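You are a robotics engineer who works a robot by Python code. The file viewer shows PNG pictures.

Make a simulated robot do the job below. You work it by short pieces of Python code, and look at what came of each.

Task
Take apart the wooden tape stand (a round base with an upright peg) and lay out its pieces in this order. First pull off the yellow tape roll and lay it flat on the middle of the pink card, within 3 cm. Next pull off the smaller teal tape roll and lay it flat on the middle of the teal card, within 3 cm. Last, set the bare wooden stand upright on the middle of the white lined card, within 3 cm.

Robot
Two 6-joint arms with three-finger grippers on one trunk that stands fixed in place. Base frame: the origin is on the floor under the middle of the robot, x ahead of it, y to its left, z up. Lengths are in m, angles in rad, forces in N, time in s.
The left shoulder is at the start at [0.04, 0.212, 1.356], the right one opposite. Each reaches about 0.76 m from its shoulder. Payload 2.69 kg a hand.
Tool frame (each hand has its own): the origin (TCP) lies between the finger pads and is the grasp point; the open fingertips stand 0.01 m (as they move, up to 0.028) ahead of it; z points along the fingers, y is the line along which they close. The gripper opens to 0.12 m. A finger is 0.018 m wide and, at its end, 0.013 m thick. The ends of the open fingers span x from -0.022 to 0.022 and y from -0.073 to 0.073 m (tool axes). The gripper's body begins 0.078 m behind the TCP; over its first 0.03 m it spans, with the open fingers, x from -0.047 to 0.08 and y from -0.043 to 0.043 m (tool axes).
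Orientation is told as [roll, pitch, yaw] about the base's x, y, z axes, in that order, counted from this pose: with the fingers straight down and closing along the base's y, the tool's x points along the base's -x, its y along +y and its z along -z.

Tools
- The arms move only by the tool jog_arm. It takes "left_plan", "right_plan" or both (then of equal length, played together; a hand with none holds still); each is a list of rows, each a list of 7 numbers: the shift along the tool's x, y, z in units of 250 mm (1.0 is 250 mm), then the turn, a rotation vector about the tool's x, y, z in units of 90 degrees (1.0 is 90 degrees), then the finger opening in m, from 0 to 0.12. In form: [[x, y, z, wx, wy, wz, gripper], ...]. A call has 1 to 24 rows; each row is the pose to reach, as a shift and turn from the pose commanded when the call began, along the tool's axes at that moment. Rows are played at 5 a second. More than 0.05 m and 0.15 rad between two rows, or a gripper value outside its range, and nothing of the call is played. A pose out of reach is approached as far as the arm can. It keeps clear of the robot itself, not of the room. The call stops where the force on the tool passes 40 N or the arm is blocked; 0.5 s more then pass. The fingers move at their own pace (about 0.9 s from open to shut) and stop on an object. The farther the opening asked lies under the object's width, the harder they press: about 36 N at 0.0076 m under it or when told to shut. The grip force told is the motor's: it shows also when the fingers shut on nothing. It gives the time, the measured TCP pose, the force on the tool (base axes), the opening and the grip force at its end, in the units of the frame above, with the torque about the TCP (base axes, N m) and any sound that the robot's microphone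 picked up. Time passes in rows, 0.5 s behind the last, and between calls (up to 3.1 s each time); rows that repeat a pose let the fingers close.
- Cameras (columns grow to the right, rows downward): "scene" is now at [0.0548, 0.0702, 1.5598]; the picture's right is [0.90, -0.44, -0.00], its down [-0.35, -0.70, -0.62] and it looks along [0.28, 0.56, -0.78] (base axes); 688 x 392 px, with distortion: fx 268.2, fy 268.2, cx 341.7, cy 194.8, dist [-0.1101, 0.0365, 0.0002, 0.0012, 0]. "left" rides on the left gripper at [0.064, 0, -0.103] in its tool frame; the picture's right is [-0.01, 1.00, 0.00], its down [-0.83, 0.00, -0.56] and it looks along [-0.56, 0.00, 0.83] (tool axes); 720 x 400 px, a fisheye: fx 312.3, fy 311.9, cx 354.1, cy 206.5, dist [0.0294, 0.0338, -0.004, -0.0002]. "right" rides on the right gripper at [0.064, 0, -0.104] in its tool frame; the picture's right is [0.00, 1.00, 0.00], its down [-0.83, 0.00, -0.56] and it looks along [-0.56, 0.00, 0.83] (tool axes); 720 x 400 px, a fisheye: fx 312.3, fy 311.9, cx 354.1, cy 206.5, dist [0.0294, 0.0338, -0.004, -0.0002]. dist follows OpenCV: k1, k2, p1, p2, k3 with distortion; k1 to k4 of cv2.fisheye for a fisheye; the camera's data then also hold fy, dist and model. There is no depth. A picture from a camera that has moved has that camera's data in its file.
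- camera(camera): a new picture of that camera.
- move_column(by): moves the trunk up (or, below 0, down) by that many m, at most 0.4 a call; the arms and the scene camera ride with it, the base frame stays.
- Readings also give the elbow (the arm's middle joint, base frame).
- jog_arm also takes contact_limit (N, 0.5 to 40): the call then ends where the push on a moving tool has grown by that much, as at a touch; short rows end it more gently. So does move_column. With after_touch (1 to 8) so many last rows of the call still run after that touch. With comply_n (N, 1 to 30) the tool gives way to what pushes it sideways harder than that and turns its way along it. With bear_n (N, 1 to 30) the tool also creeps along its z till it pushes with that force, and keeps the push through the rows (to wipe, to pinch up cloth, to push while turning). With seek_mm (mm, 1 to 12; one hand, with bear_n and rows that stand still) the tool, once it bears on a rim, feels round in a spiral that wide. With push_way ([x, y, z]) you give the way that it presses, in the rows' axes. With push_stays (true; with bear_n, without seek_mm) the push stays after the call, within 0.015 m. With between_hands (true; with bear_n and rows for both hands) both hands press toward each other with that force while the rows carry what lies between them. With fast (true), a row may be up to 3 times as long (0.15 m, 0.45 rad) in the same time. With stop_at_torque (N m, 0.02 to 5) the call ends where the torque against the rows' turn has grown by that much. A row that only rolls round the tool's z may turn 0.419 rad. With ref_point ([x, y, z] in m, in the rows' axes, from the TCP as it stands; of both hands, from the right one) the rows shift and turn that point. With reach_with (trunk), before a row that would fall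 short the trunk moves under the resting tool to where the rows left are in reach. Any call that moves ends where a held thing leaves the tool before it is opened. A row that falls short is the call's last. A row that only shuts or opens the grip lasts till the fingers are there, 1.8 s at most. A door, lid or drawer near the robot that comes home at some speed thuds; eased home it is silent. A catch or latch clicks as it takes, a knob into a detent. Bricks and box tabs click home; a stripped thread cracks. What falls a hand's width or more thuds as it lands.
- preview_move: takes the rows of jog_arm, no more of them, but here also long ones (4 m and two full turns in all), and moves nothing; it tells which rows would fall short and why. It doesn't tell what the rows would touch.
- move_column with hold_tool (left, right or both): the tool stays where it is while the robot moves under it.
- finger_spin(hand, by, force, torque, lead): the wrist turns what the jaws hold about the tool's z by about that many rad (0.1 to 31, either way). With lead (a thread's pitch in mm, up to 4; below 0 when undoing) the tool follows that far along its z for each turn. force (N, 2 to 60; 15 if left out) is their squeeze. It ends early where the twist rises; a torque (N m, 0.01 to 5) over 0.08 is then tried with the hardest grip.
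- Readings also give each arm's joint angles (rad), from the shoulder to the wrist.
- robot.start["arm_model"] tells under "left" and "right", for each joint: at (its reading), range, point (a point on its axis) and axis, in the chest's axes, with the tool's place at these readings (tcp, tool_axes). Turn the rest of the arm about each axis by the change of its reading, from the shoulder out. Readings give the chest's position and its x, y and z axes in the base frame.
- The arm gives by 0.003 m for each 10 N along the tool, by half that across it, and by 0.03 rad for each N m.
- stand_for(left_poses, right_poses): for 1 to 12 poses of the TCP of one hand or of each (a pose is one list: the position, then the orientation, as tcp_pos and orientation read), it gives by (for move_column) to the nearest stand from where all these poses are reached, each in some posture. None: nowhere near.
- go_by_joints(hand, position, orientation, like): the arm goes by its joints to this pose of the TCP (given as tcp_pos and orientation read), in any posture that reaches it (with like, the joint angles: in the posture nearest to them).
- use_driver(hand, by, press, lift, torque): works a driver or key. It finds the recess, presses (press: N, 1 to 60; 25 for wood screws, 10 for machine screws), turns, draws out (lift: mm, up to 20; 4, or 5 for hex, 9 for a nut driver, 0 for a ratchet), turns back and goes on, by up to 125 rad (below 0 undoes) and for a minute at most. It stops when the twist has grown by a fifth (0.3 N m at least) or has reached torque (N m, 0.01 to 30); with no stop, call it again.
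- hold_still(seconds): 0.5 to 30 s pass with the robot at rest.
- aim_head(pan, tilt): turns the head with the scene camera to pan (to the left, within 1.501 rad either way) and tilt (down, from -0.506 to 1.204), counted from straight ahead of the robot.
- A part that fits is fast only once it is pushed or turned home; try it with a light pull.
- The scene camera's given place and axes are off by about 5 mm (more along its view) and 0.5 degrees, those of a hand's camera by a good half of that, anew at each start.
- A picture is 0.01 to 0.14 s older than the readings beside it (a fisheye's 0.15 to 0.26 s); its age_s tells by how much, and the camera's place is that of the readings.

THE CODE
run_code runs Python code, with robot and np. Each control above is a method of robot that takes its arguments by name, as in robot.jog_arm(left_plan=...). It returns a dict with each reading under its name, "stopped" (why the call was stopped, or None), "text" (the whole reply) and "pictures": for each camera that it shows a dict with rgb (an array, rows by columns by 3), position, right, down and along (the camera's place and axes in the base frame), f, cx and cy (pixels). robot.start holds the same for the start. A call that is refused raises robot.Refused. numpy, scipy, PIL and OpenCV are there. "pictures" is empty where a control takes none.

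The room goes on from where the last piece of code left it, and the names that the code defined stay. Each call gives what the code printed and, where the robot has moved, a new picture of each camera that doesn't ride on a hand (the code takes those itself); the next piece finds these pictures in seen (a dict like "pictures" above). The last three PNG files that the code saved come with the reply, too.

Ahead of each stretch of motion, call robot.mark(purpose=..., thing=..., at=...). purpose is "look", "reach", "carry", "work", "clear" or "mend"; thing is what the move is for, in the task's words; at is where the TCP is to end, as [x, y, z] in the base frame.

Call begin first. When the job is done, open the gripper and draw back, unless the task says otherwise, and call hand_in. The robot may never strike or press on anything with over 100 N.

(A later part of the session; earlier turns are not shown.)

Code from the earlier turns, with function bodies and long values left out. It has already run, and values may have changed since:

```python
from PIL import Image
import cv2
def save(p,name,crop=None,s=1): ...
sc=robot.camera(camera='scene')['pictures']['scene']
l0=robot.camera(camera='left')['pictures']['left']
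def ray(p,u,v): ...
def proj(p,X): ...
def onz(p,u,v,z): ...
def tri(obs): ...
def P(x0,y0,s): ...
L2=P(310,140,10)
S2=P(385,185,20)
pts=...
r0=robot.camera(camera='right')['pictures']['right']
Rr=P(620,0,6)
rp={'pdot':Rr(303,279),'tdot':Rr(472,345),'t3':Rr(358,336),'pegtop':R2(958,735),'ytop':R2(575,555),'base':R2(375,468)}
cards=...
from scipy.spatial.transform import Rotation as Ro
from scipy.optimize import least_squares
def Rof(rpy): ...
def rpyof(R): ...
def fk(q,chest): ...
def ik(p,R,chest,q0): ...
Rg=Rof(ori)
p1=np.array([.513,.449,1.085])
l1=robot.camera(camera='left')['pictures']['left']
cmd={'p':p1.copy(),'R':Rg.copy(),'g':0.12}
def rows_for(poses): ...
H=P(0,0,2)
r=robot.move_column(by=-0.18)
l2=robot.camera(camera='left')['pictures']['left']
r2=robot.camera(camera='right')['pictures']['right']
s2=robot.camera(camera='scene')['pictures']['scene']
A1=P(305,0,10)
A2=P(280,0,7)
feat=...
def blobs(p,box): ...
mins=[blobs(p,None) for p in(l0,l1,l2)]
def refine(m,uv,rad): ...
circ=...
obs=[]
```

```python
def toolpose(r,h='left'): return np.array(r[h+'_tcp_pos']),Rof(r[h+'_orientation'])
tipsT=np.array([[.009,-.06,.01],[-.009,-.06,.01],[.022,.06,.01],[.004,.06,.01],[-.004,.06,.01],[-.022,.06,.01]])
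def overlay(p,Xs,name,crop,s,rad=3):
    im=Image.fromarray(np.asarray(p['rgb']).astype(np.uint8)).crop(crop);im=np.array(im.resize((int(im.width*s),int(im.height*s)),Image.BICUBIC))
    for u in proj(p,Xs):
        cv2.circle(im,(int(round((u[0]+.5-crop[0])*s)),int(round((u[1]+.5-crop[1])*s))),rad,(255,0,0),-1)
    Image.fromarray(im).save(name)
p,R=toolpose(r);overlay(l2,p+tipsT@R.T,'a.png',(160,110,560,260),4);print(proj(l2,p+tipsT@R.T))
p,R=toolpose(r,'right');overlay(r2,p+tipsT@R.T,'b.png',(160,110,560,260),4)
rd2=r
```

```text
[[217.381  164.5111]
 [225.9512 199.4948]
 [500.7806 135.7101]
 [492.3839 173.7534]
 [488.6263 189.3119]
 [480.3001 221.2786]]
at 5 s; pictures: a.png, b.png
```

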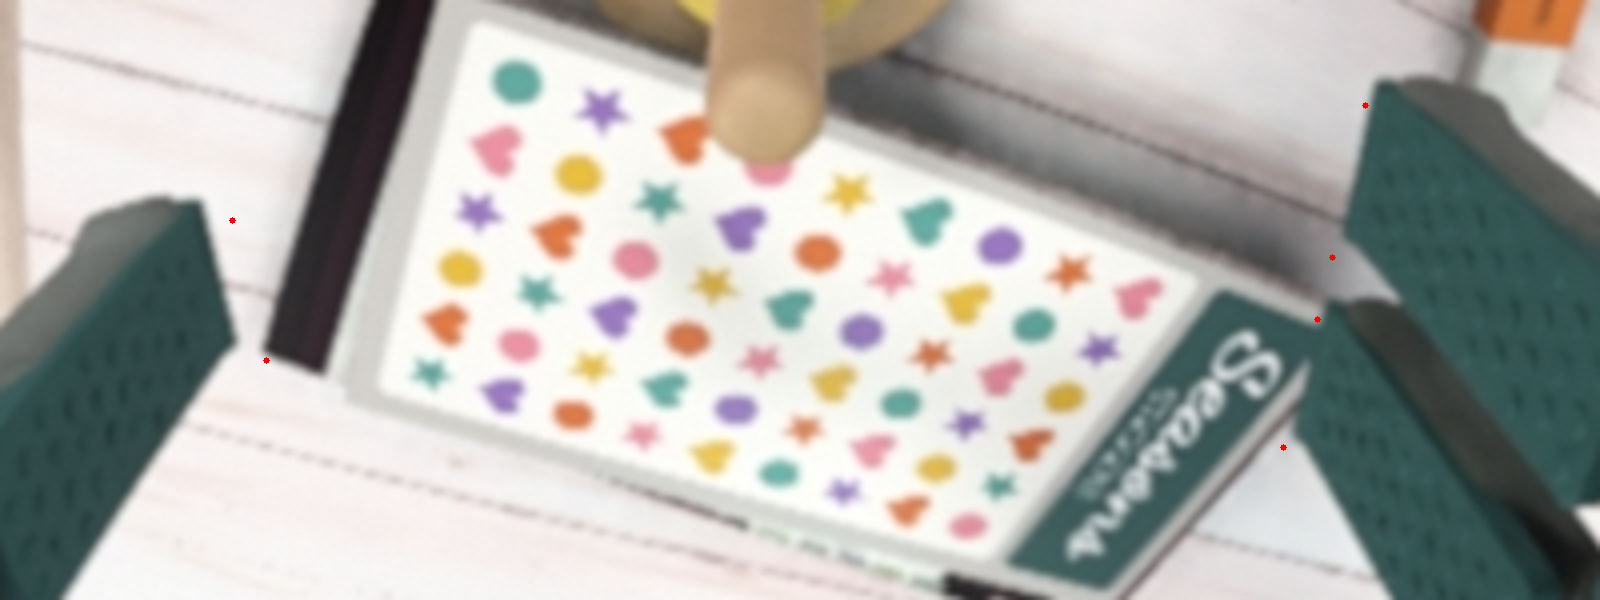

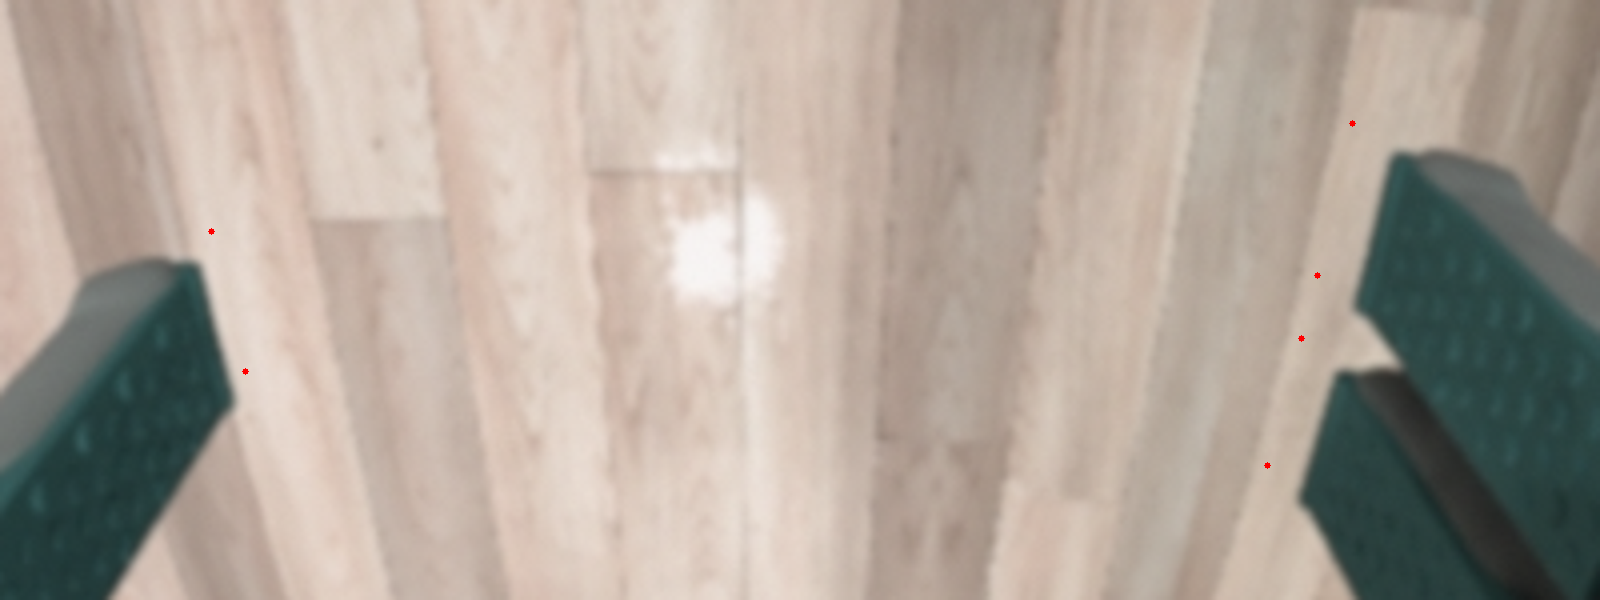

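```python
def corr(p,x):
    Rc=np.stack([p['right'],p['down'],p['along']],1);U,_,Vt=np.linalg.svd(Rc);Rc=U@Vt
    Rn=Rc@Ro.from_rotvec(x[3:6]).as_matrix()
    q=dict(p);q['position']=np.array(p['position'])+Rc@x[:3];q['right'],q['down'],q['along']=Rn.T;return q
F=P(160,110,4)
fl=np.array([F(201,201),F(238,343),F(1377,80),F(1343,238),F(1328,301),F(1293,431)])
fr=np.array([F(197,263),F(235,402),F(1392,153),F(1354,307),F(1338,371),F(1299,497)])
views={'l0':(l0,0),'l1':(l1,0),'l2':(l2,0),'r0':(r0,1),'sc':(sc,2),'s2':(s2,2)}
SS=P(395,100,10)
tracks=[{'l0':a,'l1':b,'l2':c} for a,b,c in obs]
tracks[0].update(r0=Rr(276,699),sc=S2(885,560),s2=SS(485,799))
tracks[1].update(r0=Rr(291,757),sc=S2(903,453),s2=SS(493,745))
tracks[2].update(r0=Rr(221,840),s2=SS(616,752))
names={}
def add(n,d): names[n]=len(tracks);tracks.append(d)
tracks[1].pop('sc');tracks[1].pop('s2');tracks[1].update(sc=S2(903,453),s2=SS(493,745))
add('ytop',dict(l0=feat['ytop'][0],l1=feat['ytop'][1],l2=feat['ytop'][2],r0=rp['ytop'],sc=pts['ytop'][0],s2=SS(292,732)))
add('peg',dict(l0=feat['peg'][0],l1=feat['peg'][1],l2=feat['peg'][2],sc=pts['pegtop'][0]))
add('knot',dict(l0=feat['knot'][0],l1=feat['knot'][1],l2=feat['knot'][2]))
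add('pdot',dict(l0=pts['pdot'][1],sc=pts['pdot'][0],r0=rp['pdot']))
add('tdot',dict(l0=pts['tdot'][1],sc=pts['tdot'][0],r0=rp['tdot']))
add('wdot',dict(l0=pts['wdot'][1],sc=pts['wdot'][0]))
add('t2',dict(l0=pts['t2'][1],sc=pts['t2'][0],l2=H(886,35)))
X0=np.array([tri([(views[k][0],*u) for k,u in t.items()])[0] for t in tracks])
def res(x):
    c=x[:18].reshape(3,6);dzt,dy=x[18:20];X=x[20:].reshape(-1,3);out=[]
    for k,(p,ci) in views.items():
        q=corr(p,c[ci]);ii=[i for i,t in enumerate(tracks) if k in t]
        out.append(((proj(q,X[ii])-np.array([tracks[i][k] for i in ii]))/0.5).ravel())
    T=tipsT+[0,0,dzt];T[:,1]+=np.sign(T[:,1])*dy
    p,R=toolpose(rd2);out.append(((proj(corr(l2,c[0]),p+T@R.T)-fl)/0.7).ravel())
    p,R=toolpose(rd2,'right');out.append(((proj(corr(r2,c[1]),p+T@R.T)-fr)/0.7).ravel())
    out+= [c[0,:3]/.003,c[0,3:]/.005,c[1,:3]/.003,c[1,3:]/.005,c[2,:3]/.006,c[2,3:]/.009,[dzt/.001,dy/.0005]]
    return np.concatenate(out)
s=least_squares(res,np.r_[np.zeros(20),X0.ravel()],x_scale=1e-3,loss='soft_l1')
C=s.x[:18].reshape(3,6);print(C,s.x[18:20],np.sqrt(np.mean(s.fun**2)));Xs=s.x[20:].reshape(-1,3)
for n,i in names.items():print(n,Xs[i])
print(Xs[:17,2])
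```

```text
[[ 0.0009  0.0021  0.0033  0.002   0.0009  0.0067]
 [-0.0012 -0.0033  0.004   0.0023 -0.0019 -0.0003]
 [ 0.      0.003  -0.0046 -0.0043 -0.0009  0.0052]] [-0.0003  0.0009] 0.47267993406025116
ytop [0.5192 0.4508 0.7908]
peg [0.5216 0.4511 0.8516]
knot [0.4637 0.4826 0.7473]
pdot [0.4387 0.3896 0.7471]
tdot [0.4391 0.4896 0.7477]
wdot [0.3308 0.3962 0.7479]
t2 [0.4482 0.4989 0.7502]
[0.7689 0.7692 0.7689 0.7691 0.7693 0.7697 0.7702 0.7699 0.7697 0.7708
 0.7702 0.7698 0.7705 0.7708 0.7699 0.7714 0.7708]
at 5 s; pictures: none, as the robot has not moved
```

```python
def circle(c,rad,z,n=36): 
    a=np.linspace(0,2*np.pi,n,endpoint=False);return np.stack([c[0]+rad*np.cos(a),c[1]+rad*np.sin(a),np.full(n,z)],1)
c0=np.array([.5195,.4508])
model=np.vstack([circle(c0,.044,.7475,60),circle(c0,.044,.7575,60),circle(c0,.018,.7575),circle(c0,.020,.7745),circle(c0,.020,.7905),circle(c0,.0125,.7905),circle(c0,.008,.852,16)])
overlay(corr(r0,C[1]),model,'a.png',(655,60,720,125),15)
overlay(corr(l2,C[0]),model,'b.png',(280,0,430,160),7,2)
overlay(corr(s2,C[2]),model,'c.png',(400,150,445,198),20)
```

```text
at 5 s; pictures: a.png, b.png, c.png
```

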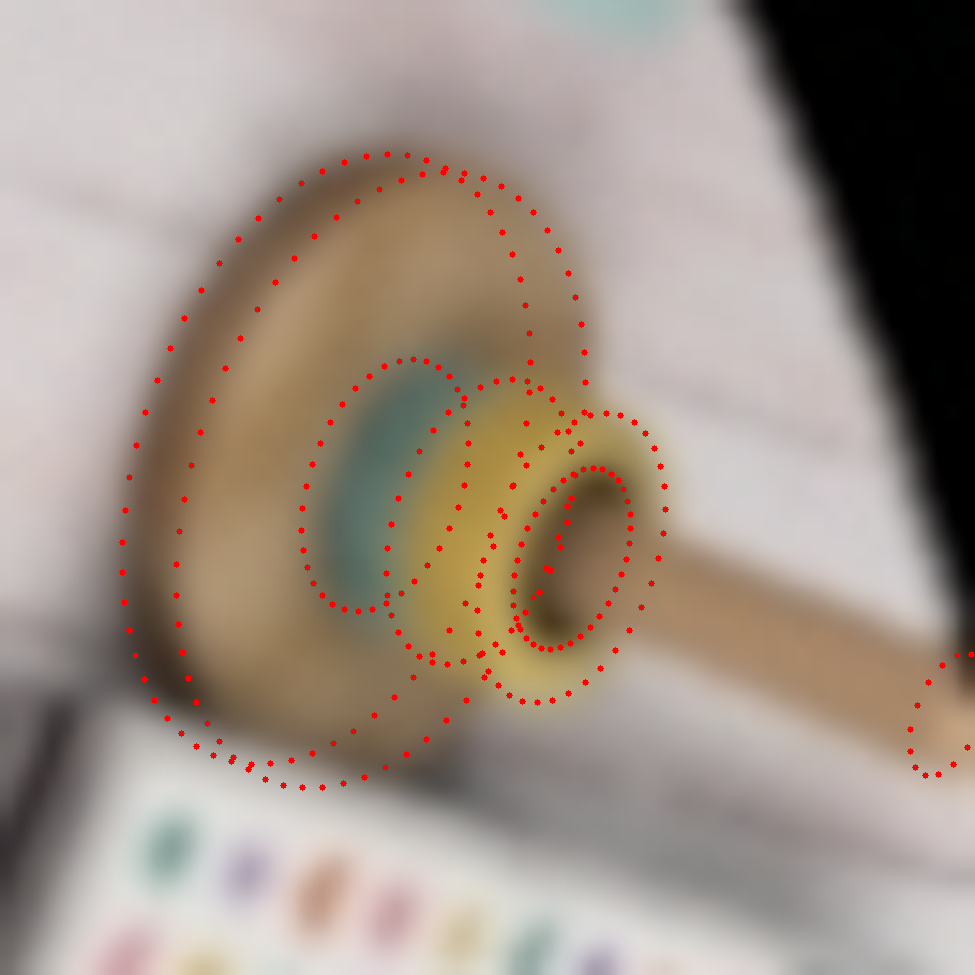

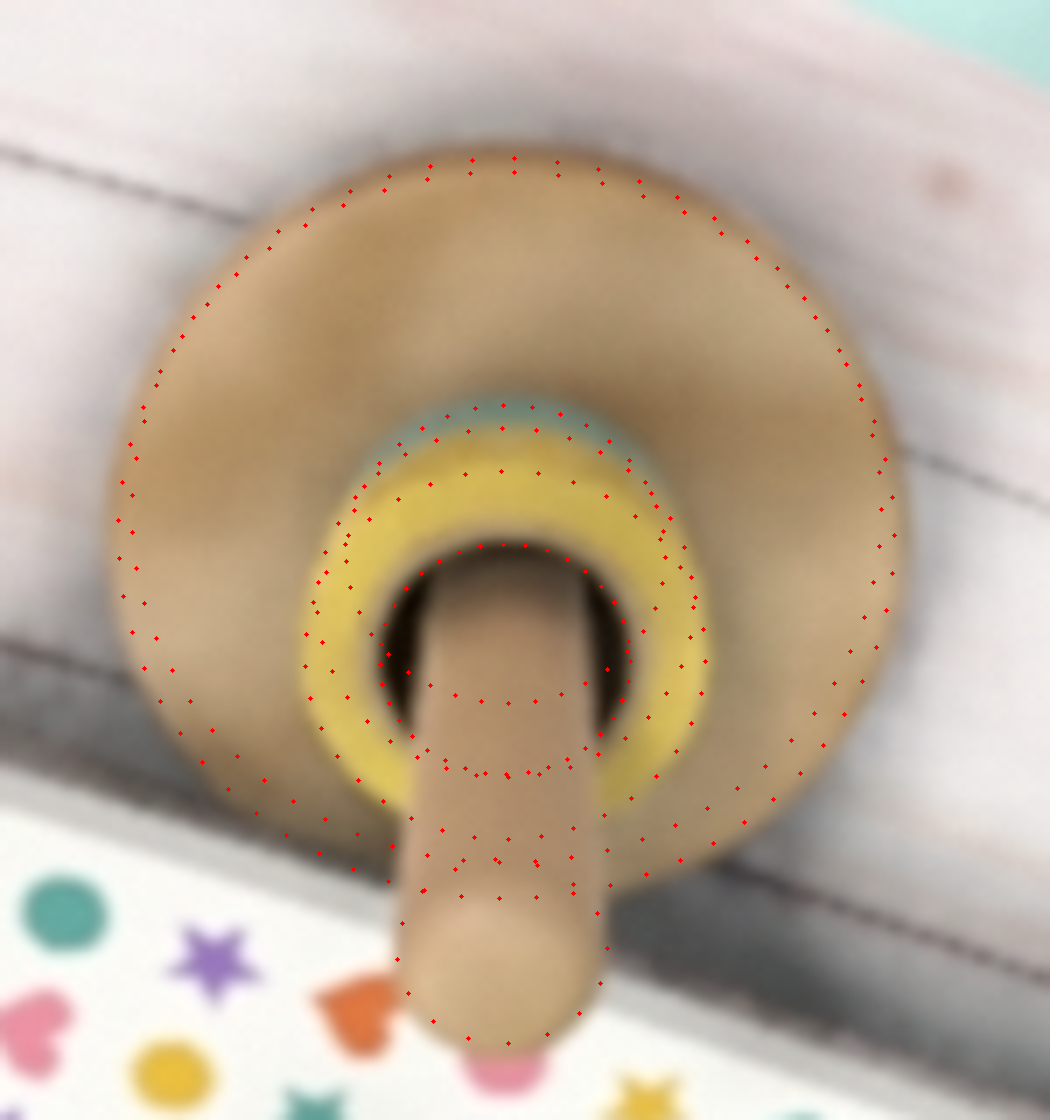

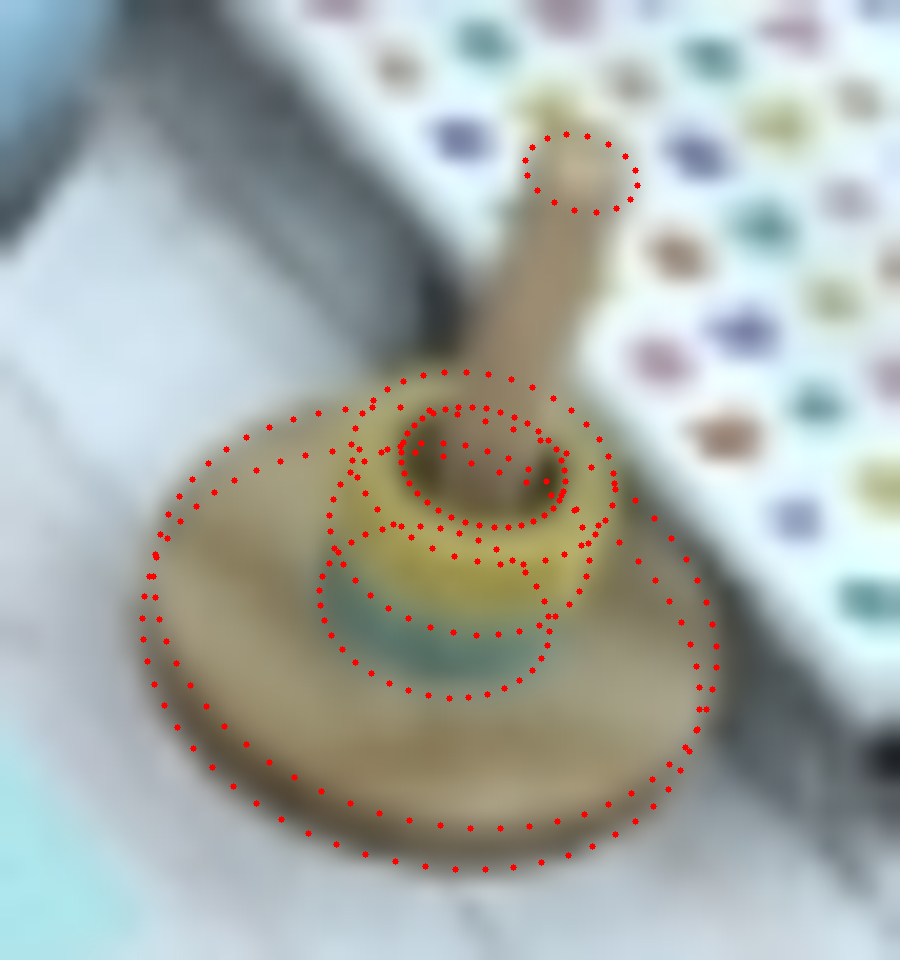

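```python
from scipy.spatial.transform import Slerp
from scipy.interpolate import PchipInterpolator
def ease(t): return 0.5-0.5*np.cos(np.pi*t)
def brief(r):
    print('stopped:',r['stopped'],'| t',r['t'],'pos',r['left_tcp_pos'],'ori',r['left_orientation'],'F',r['left_contact_force'],'M',r['left_moment'],'w',r['left_gripper_width'],'gf',r['left_grasp_force'],'q',r['left_joint angles'],'chest',r['chest position'])
    for ln in r['text'].splitlines():
        if not ln.startswith(('t:','left_','right_','trunk','chest','head')): print('  >',ln)
def play(poses,**kw):
    r=robot.jog_arm(left_plan=rows_for(poses),**kw)
    cmd['p'],cmd['R'],cmd['g']=np.array(poses[-1][0],float),poses[-1][1],poses[-1][2]
    if r['stopped']: cmd['p'],cmd['R']=toolpose(r)
    brief(r);return r
def line(p,R=None,g=None,n=6,start=None):
    p0,R0_,g0=start if start else (cmd['p'],cmd['R'],cmd['g'])
    R=R0_ if R is None else R;g=g0 if g is None else g
    sl=Slerp([0,1],Ro.from_matrix([R0_,R]))
    return [(p0+(np.array(p)-p0)*ease(i/n),sl(min(1,ease(i/n))).as_matrix(),g) for i in range(1,n+1)]
def lcam(): return corr(robot.camera(camera='left')['pictures']['left'],C[0])
pY=np.array([.5195,.4508,.785])-Rg[:,2]*.021;print(pY)
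robot.mark(purpose='reach',thing='yellow tape roll',at=pY.tolist())
r=play(line(pY,g=0.056,n=7))
l3=lcam();rd3=r
p,R=toolpose(r);T=tipsT.copy();T[:,1]=np.sign(T[:,1])*r['left_gripper_width']/2;T[:,2]=.026
overlay(l3,np.vstack([p+T@R.T,circle(c0,.0205,.7908),circle(c0,.0125,.7908),circle(c0,.045,.76,60)]),'a.png',(210,30,500,260),5,2)
save(l3,'b.png',None,2)
```

```text
[0.5168 0.4498 0.8058]
stopped: None | t 6.9 pos [0.5158, 0.45, 0.8052] ori [0.003, -0.141, 0.345] F [0.1, 0.1, 1.0] M [-0.01, -0.03, 0.03] w 0.0557 gf 0.1 q [0.939, 0.464, 0.0, 0.604, 0.269, -1.454, -0.033] chest [0.0003, 0.0011, 1.1766]
  > left joints allow a turn about the tool's z of: [2.967, -2.967]
at 7 s; pictures: scene, a.png, b.png
```

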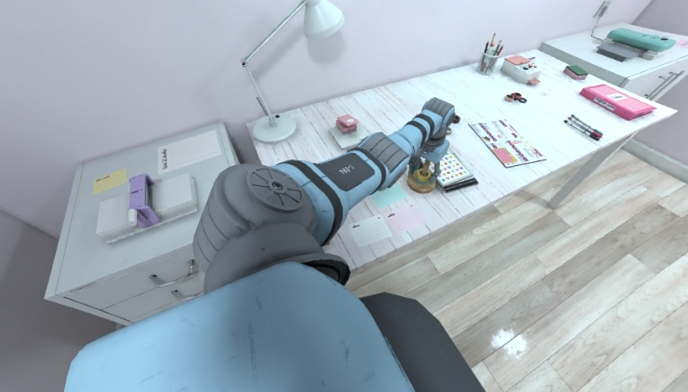

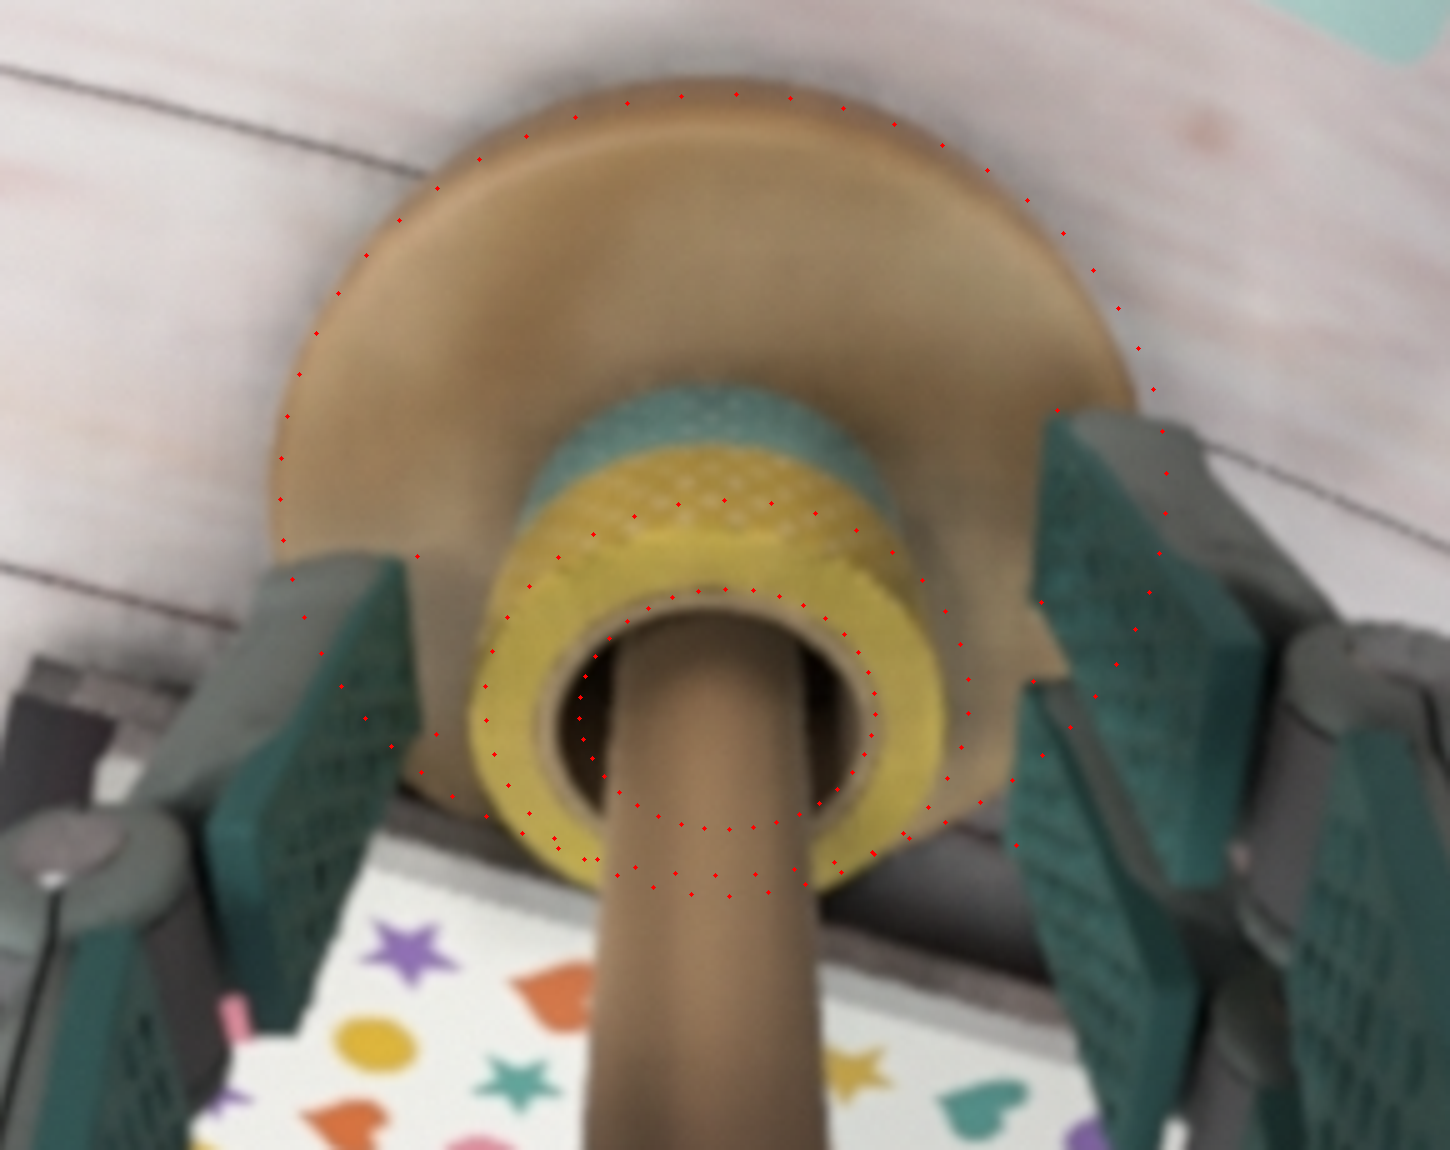

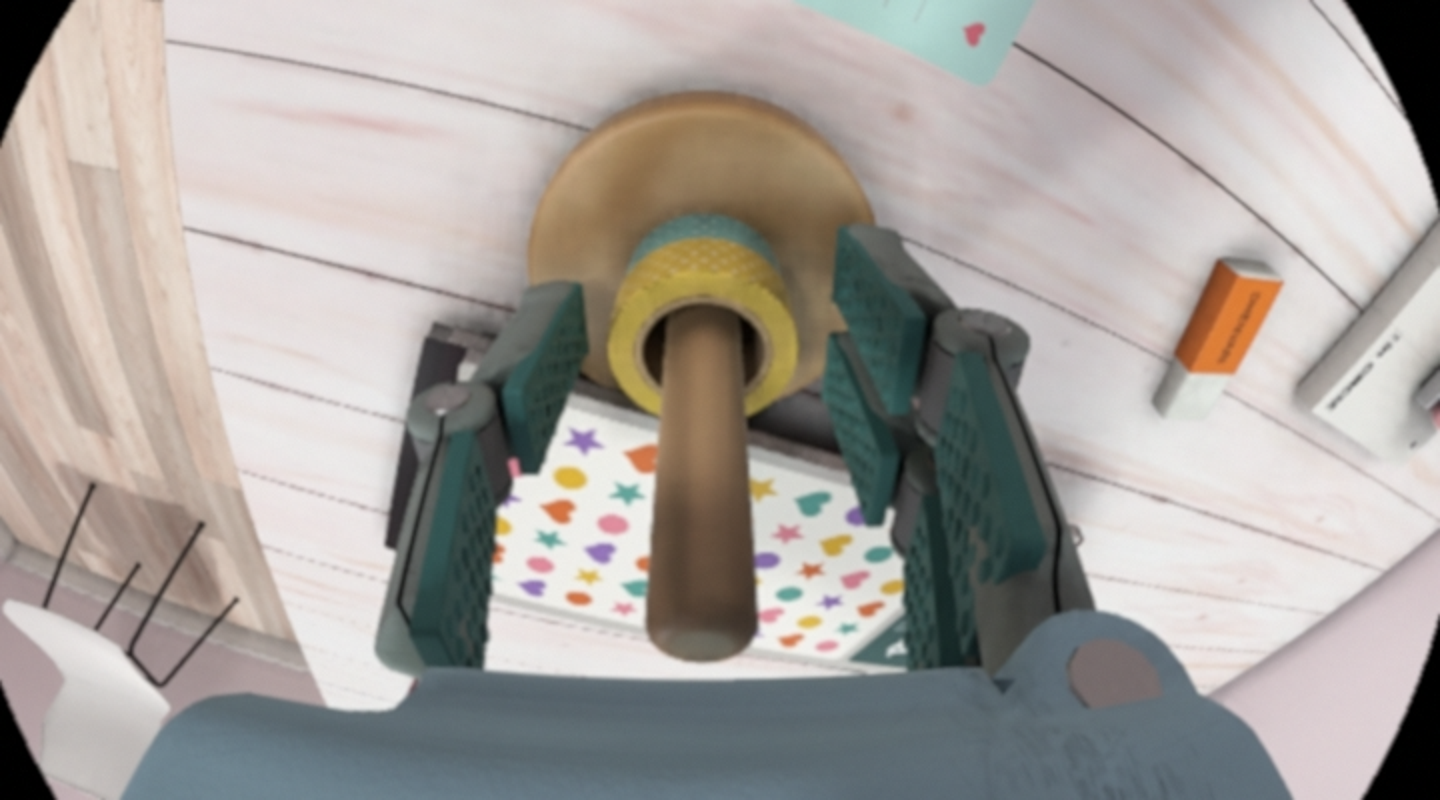

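```python
l3=lcam()
B=P(210,30,5)
def fitcirc(p,uv,z):
    X=np.array([onz(p,*u,z) for u in uv])[:,:2]
    s=least_squares(lambda x:np.linalg.norm(X-x[:2],axis=1)-x[2],[*X.mean(0),.02]);return s.x,np.abs(s.fun).max()
outer=[B(*q) for q in[(470,720),(478,775),(510,835),(570,878),(945,720),(936,780),(900,842),(845,882),(708,530),(600,552),(820,555)]]
inner=[B(*q) for q in[(557,725),(575,785),(580,665),(640,622),(708,607),(780,622),(838,668),(858,728),(840,787)]]
o2=[A2(*q) for q in[(300,660),(712,660),(320,735),(380,800),(690,735),(630,802),(505,468)]]
for z in(.787,.789,.791,.793):
    print(z,fitcirc(l3,outer,z),fitcirc(l3,inner,z),fitcirc(corr(l2,C[0]),o2,z))
print('knot',tri([(corr(l0,C[0]),*feat['knot'][0]),(l3,*B(1203,130))]))
print('heart',tri([(corr(l0,C[0]),*pts['tdot'][1]),(l3,*H(974,34))]))
print('yellow sticker',tri([(corr(l2,C[0]),*obs[1][2]),(l3,*B(375,1045))]))
save(l3,'a.png',(210,30,500,260),5)
```

```text
0.787 (array([0.5252, 0.4511, 0.0212]), np.float64(0.00033638249049748603)) (array([0.5247, 0.4509, 0.0133]), np.float64(0.00011292202844556155)) (array([0.5207, 0.4513, 0.0207]), np.float64(0.00024127762768021144))
0.789 (array([0.5238, 0.4506, 0.0208]), np.float64(0.00033034359863426746)) (array([0.5233, 0.4504, 0.013 ]), np.float64(0.00011089480078422913)) (array([0.5199, 0.4511, 0.0205]), np.float64(0.00023900463621138318))
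0.791 (array([0.5224, 0.4501, 0.0204]), np.float64(0.0003243047067839587)) (array([0.5219, 0.4499, 0.0128]), np.float64(0.00010886757312583532)) (array([0.5192, 0.4508, 0.0203]), np.float64(0.00023673164472023944))
0.793 (array([0.5211, 0.4497, 0.02  ]), np.float64(0.0003182658149296705)) (array([0.5205, 0.4494, 0.0126]), np.float64(0.00010684034546365462)) (array([0.5185, 0.4506, 0.0201]), np.float64(0.0002344586532553282))
knot (array([0.4664, 0.4835, 0.7423]), [0.0001, 0.0001])
heart (array([0.4404, 0.4901, 0.7448]), [0.0003, 0.0003])
yellow sticker (array([0.5881, 0.4315, 0.7751]), [0.0006, 0.0006])
at 7 s; pictures: a.png
```

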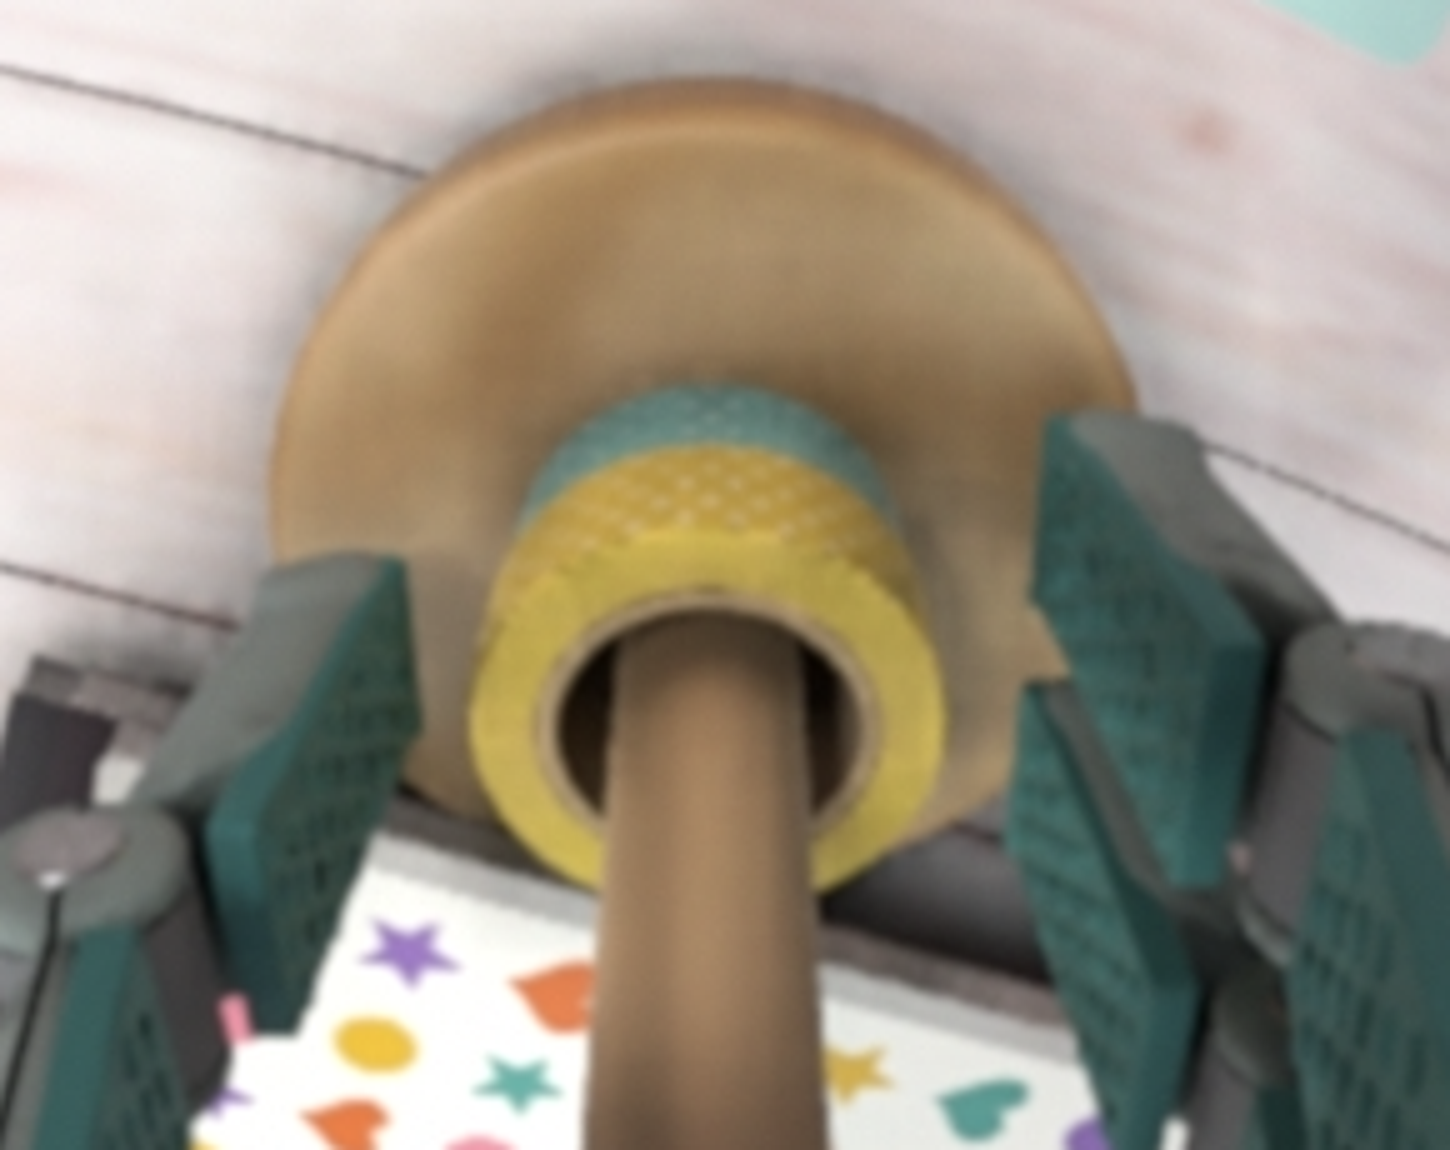

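```python
pY2=pY+[.0025,-.0007,.0003]
robot.mark(purpose='reach',thing='yellow tape roll',at=pY2.tolist())
r=play([(pY2,Rg,.05),(pY2,Rg,.035)])
l4=lcam();rd4=r
save(l4,'a.png',(210,30,500,260),5)
```

```text
stopped: None | t 7.8 pos [0.5199, 0.4486, 0.8063] ori [0.003, -0.141, 0.345] F [0.4, 0.4, 0.8] M [0.03, -0.03, -0.01] w 0.0395 gf 17.2 q [0.963, 0.459, 0.0, 0.564, 0.258, -1.436, -0.038] chest [0.0003, 0.001, 1.1766]
  > left joints allow a turn about the tool's z of: [2.967, -2.967]
at 8 s; pictures: scene, a.png
```

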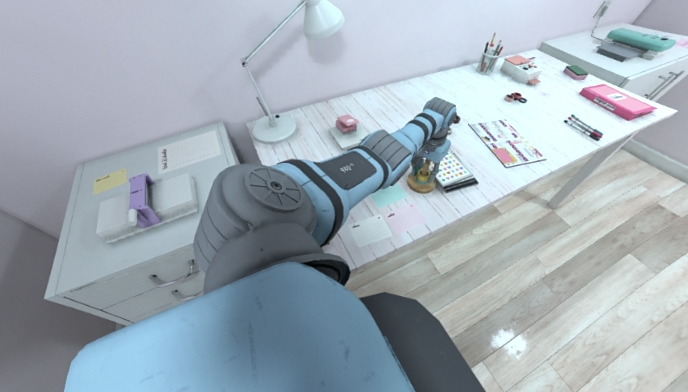

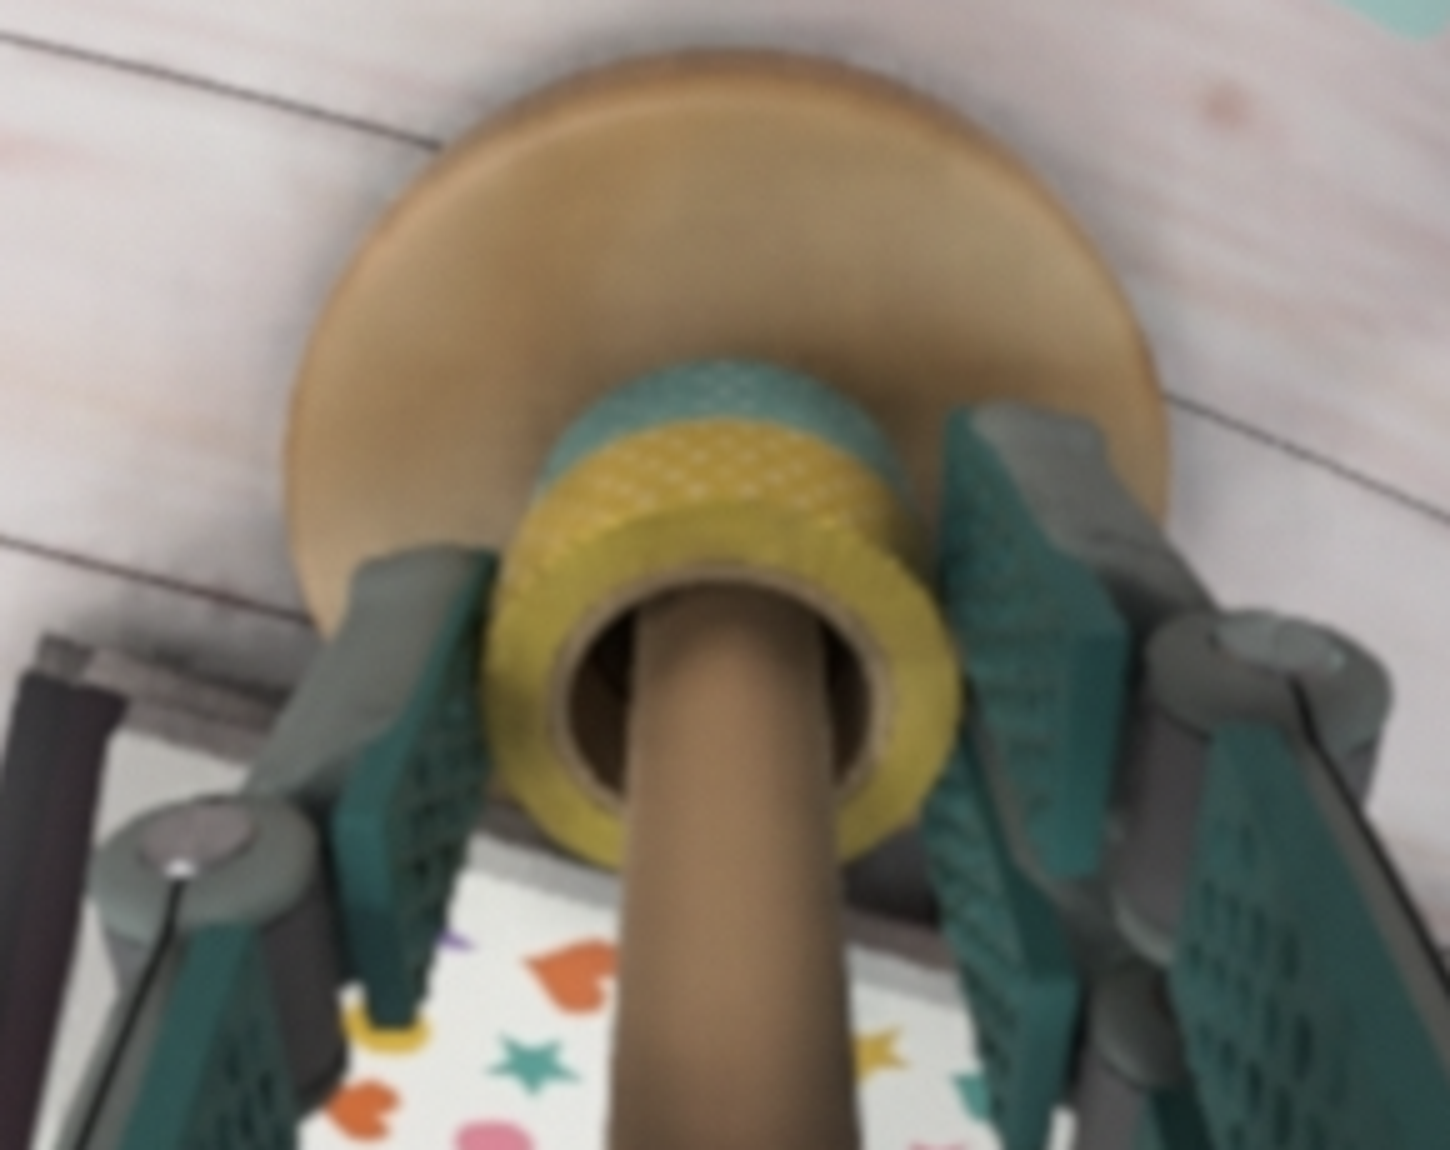

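```python
zt=.7475
cc={k:np.array([onz(corr(l0,C[0]),*q,zt) for q in v]).mean(0) for k,v in cards.items()};print(cc)
up=pY2+[0,0,.097]
robot.mark(purpose='work',thing='yellow tape roll',at=up.tolist())
r=play(line(up,n=8))
l5=lcam();save(l5,'a.png',None,2)
```

```text
{'white': array([0.2885, 0.3724, 0.7475]), 'pink': array([0.3982, 0.3622, 0.7475]), 'teal': array([0.3985, 0.4621, 0.7475])}
stopped: None | t 9.6 pos [0.5201, 0.4488, 0.9033] ori [0.003, -0.142, 0.345] F [-0.4, -0.5, -0.8] M [-0.01, -0.02, 0.03] w 0.0395 gf 17.5 q [1.018, 0.501, 0.0, 0.855, 0.267, -1.777, 0.003] chest [0.0004, 0.001, 1.1766]
  > left joints allow a turn about the tool's z of: [2.967, -2.967]
at 10 s; pictures: scene, a.png
```

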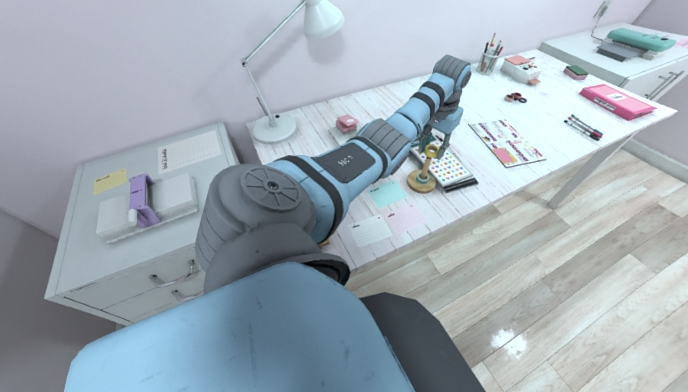

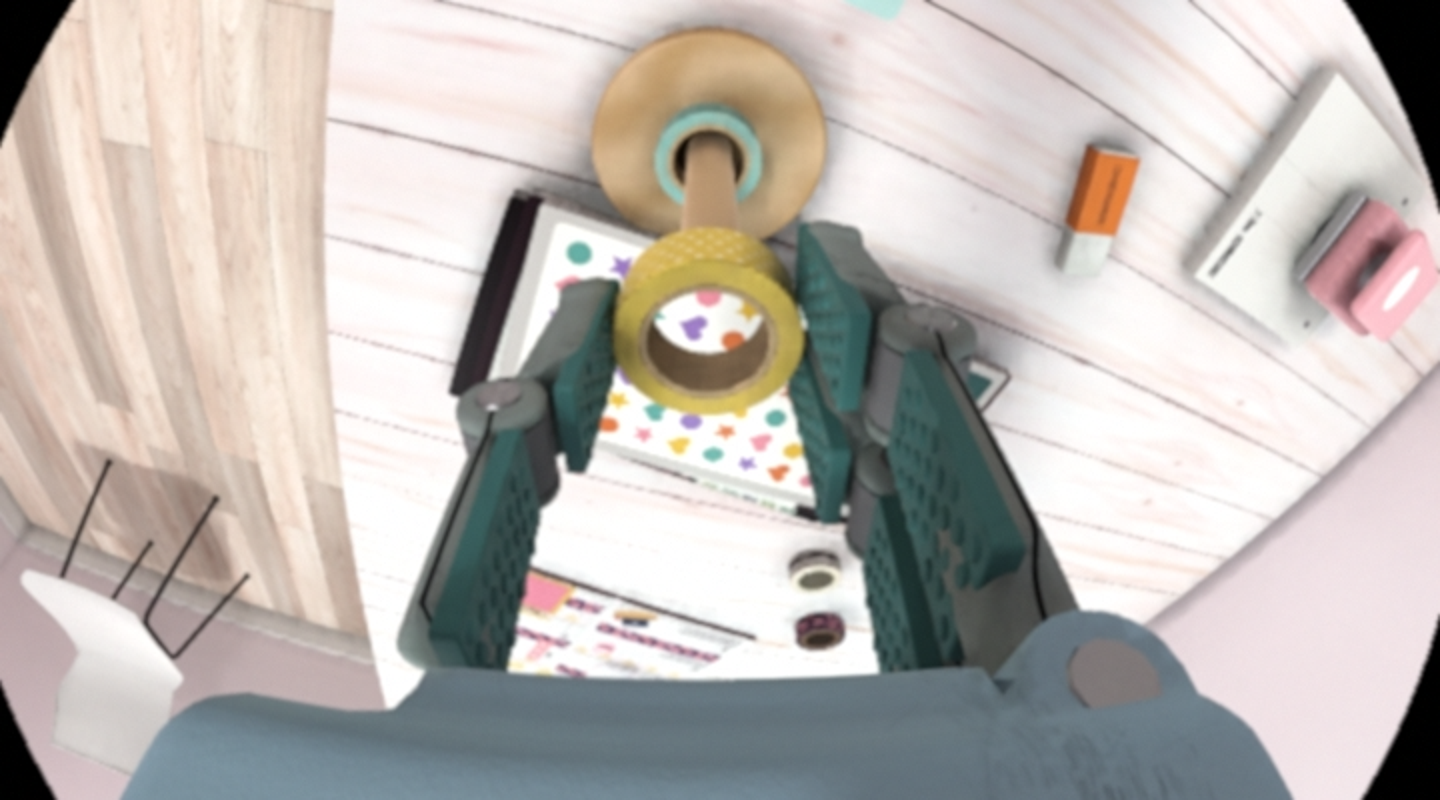

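```python
def bez(ctrl,n,R=None,g=None):
    ctrl=[cmd['p']]+[np.array(c,float) for c in ctrl]
    ts=np.linspace(0,1,400)
    def b(t):
        q=np.array(ctrl)
        while len(q)>1:q=q[:-1]*(1-t)+q[1:]*t
        return q[0]
    Pp=np.array([b(t) for t in ts]);sarc=np.r_[0,np.cumsum(np.linalg.norm(np.diff(Pp,axis=0),axis=1))];sarc/=sarc[-1]
    R=cmd['R'] if R is None else R;g=cmd['g'] if g is None else g
    sl=Slerp([0,1],Ro.from_matrix([cmd['R'],R]))
    return [(np.array([np.interp(ease(i/n),sarc,Pp[:,k]) for k in range(3)]),sl(min(1,ease(i/n))).as_matrix(),g) for i in range(1,n+1)]
offxy=Rg[:2,2]*.021
pk=np.r_[cc['pink'][:2]-offxy,.7786]
path=bez([[.47,.413,.903],[pk[0]+.01,pk[1]+.007,.84],pk+[0,0,.009]],11)
print(np.array([p[0] for p in path]))
pv=robot.preview_move(left_plan=rows_for(path))['text'];print(pv)
if 'every row' in pv:
    robot.mark(purpose='carry',thing='yellow tape roll',at=pk.tolist())
    r=play(path)
    l6=lcam();save(l6,'a.png',None,2)
```

```text
[[0.516  0.4467 0.903 ]
 [0.5064 0.4397 0.9017]
 [0.4916 0.429  0.8974]
 [0.4734 0.416  0.8884]
 [0.4539 0.4022 0.8748]
 [0.4352 0.389  0.8575]
 [0.4192 0.3777 0.8383]
 [0.4072 0.3693 0.8191]
 [0.3997 0.3641 0.8027]
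 [0.3963 0.3618 0.7915]
 [0.3955 0.3612 0.7876]]
every row is in reach
stopped: None | t 12.1 pos [0.3965, 0.3614, 0.7874] ori [0.003, -0.141, 0.345] F [-0.7, 0.4, -0.3] M [0.0, 0.0, 0.01] w 0.0395 gf 17.7 q [0.278, 0.499, 0.0, 1.702, 0.461, -1.834, 0.393] chest [0.0004, 0.0011, 1.1766]
  > left joints allow a turn about the tool's z of: [3.316, -2.618]
at 12 s; pictures: scene, a.png
```

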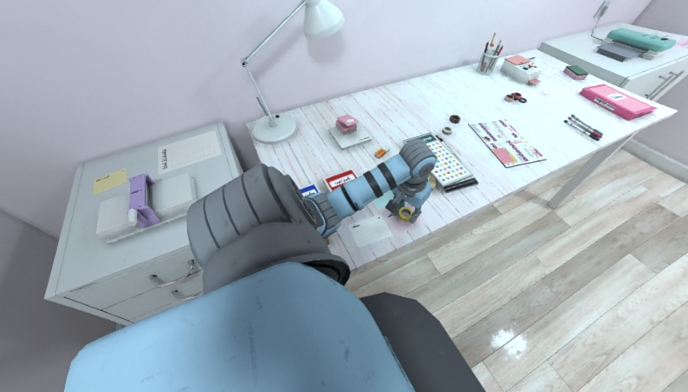

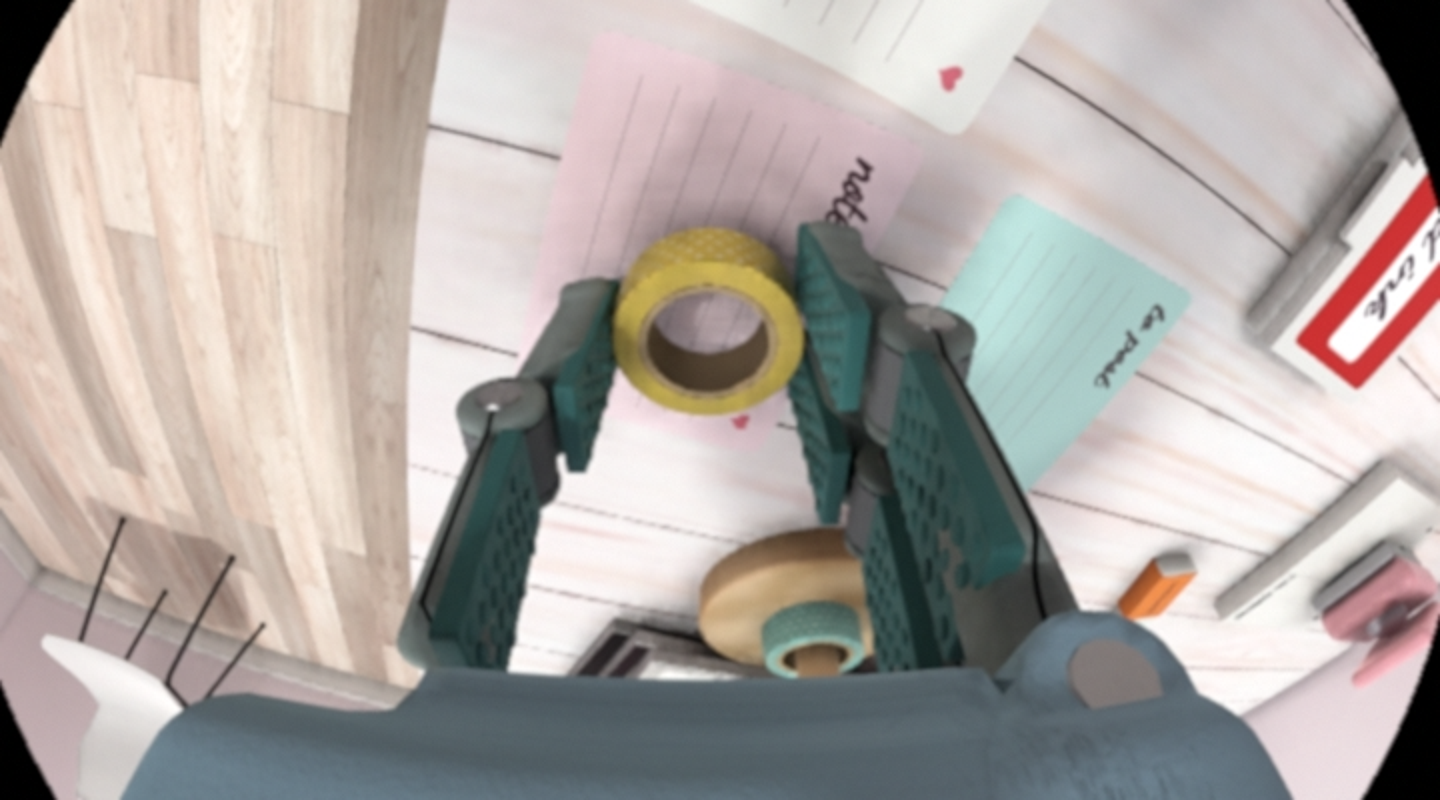

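```python
print('wdot',tri([(corr(l0,C[0]),*pts['wdot'][1]),(l6,*H(951,77)),(corr(sc,C[2]),*pts['wdot'][0])]),'pdot',tri([(corr(l0,C[0]),*pts['pdot'][1]),(l6,*H(740,422))]))
p0=cmd['p'].copy()
r=play([(p0-[0,0,d],Rg,.035) for d in(.003,.0055,.007,.0085,.010,.0115,.013,.0145)],contact_limit=3)
l7=lcam();save(l7,'a.png',(210,0,500,260),4)
```

```text
wdot (array([0.3314, 0.3957, 0.7443]), [0.0002, 0.0019, 0.0018]) pdot (array([0.4421, 0.3879, 0.741 ]), [0.0014, 0.0014])
stopped: stopped in row 5 (left hand): the force on the tool changed by as much as was asked; the commanded pose now lies on the row's line, as far along as the tool got | t 13.6 pos [0.3954, 0.3629, 0.7814] ori [0.003, -0.141, 0.345] F [-0.2, -0.8, 1.0] M [0.01, 0.02, -0.01] w 0.0395 gf 17.5 q [0.271, 0.494, 0.0, 1.686, 0.452, -1.813, 0.386] chest [0.0003, 0.0009, 1.1766]
  > left joints allow a turn about the tool's z of: [3.316, -2.618]
  > stopped in row 5 (left hand): the force on the tool changed by as much as was asked; the commanded pose now lies on the row's line, as far along as the tool got
at 14 s; pictures: scene, a.png
```

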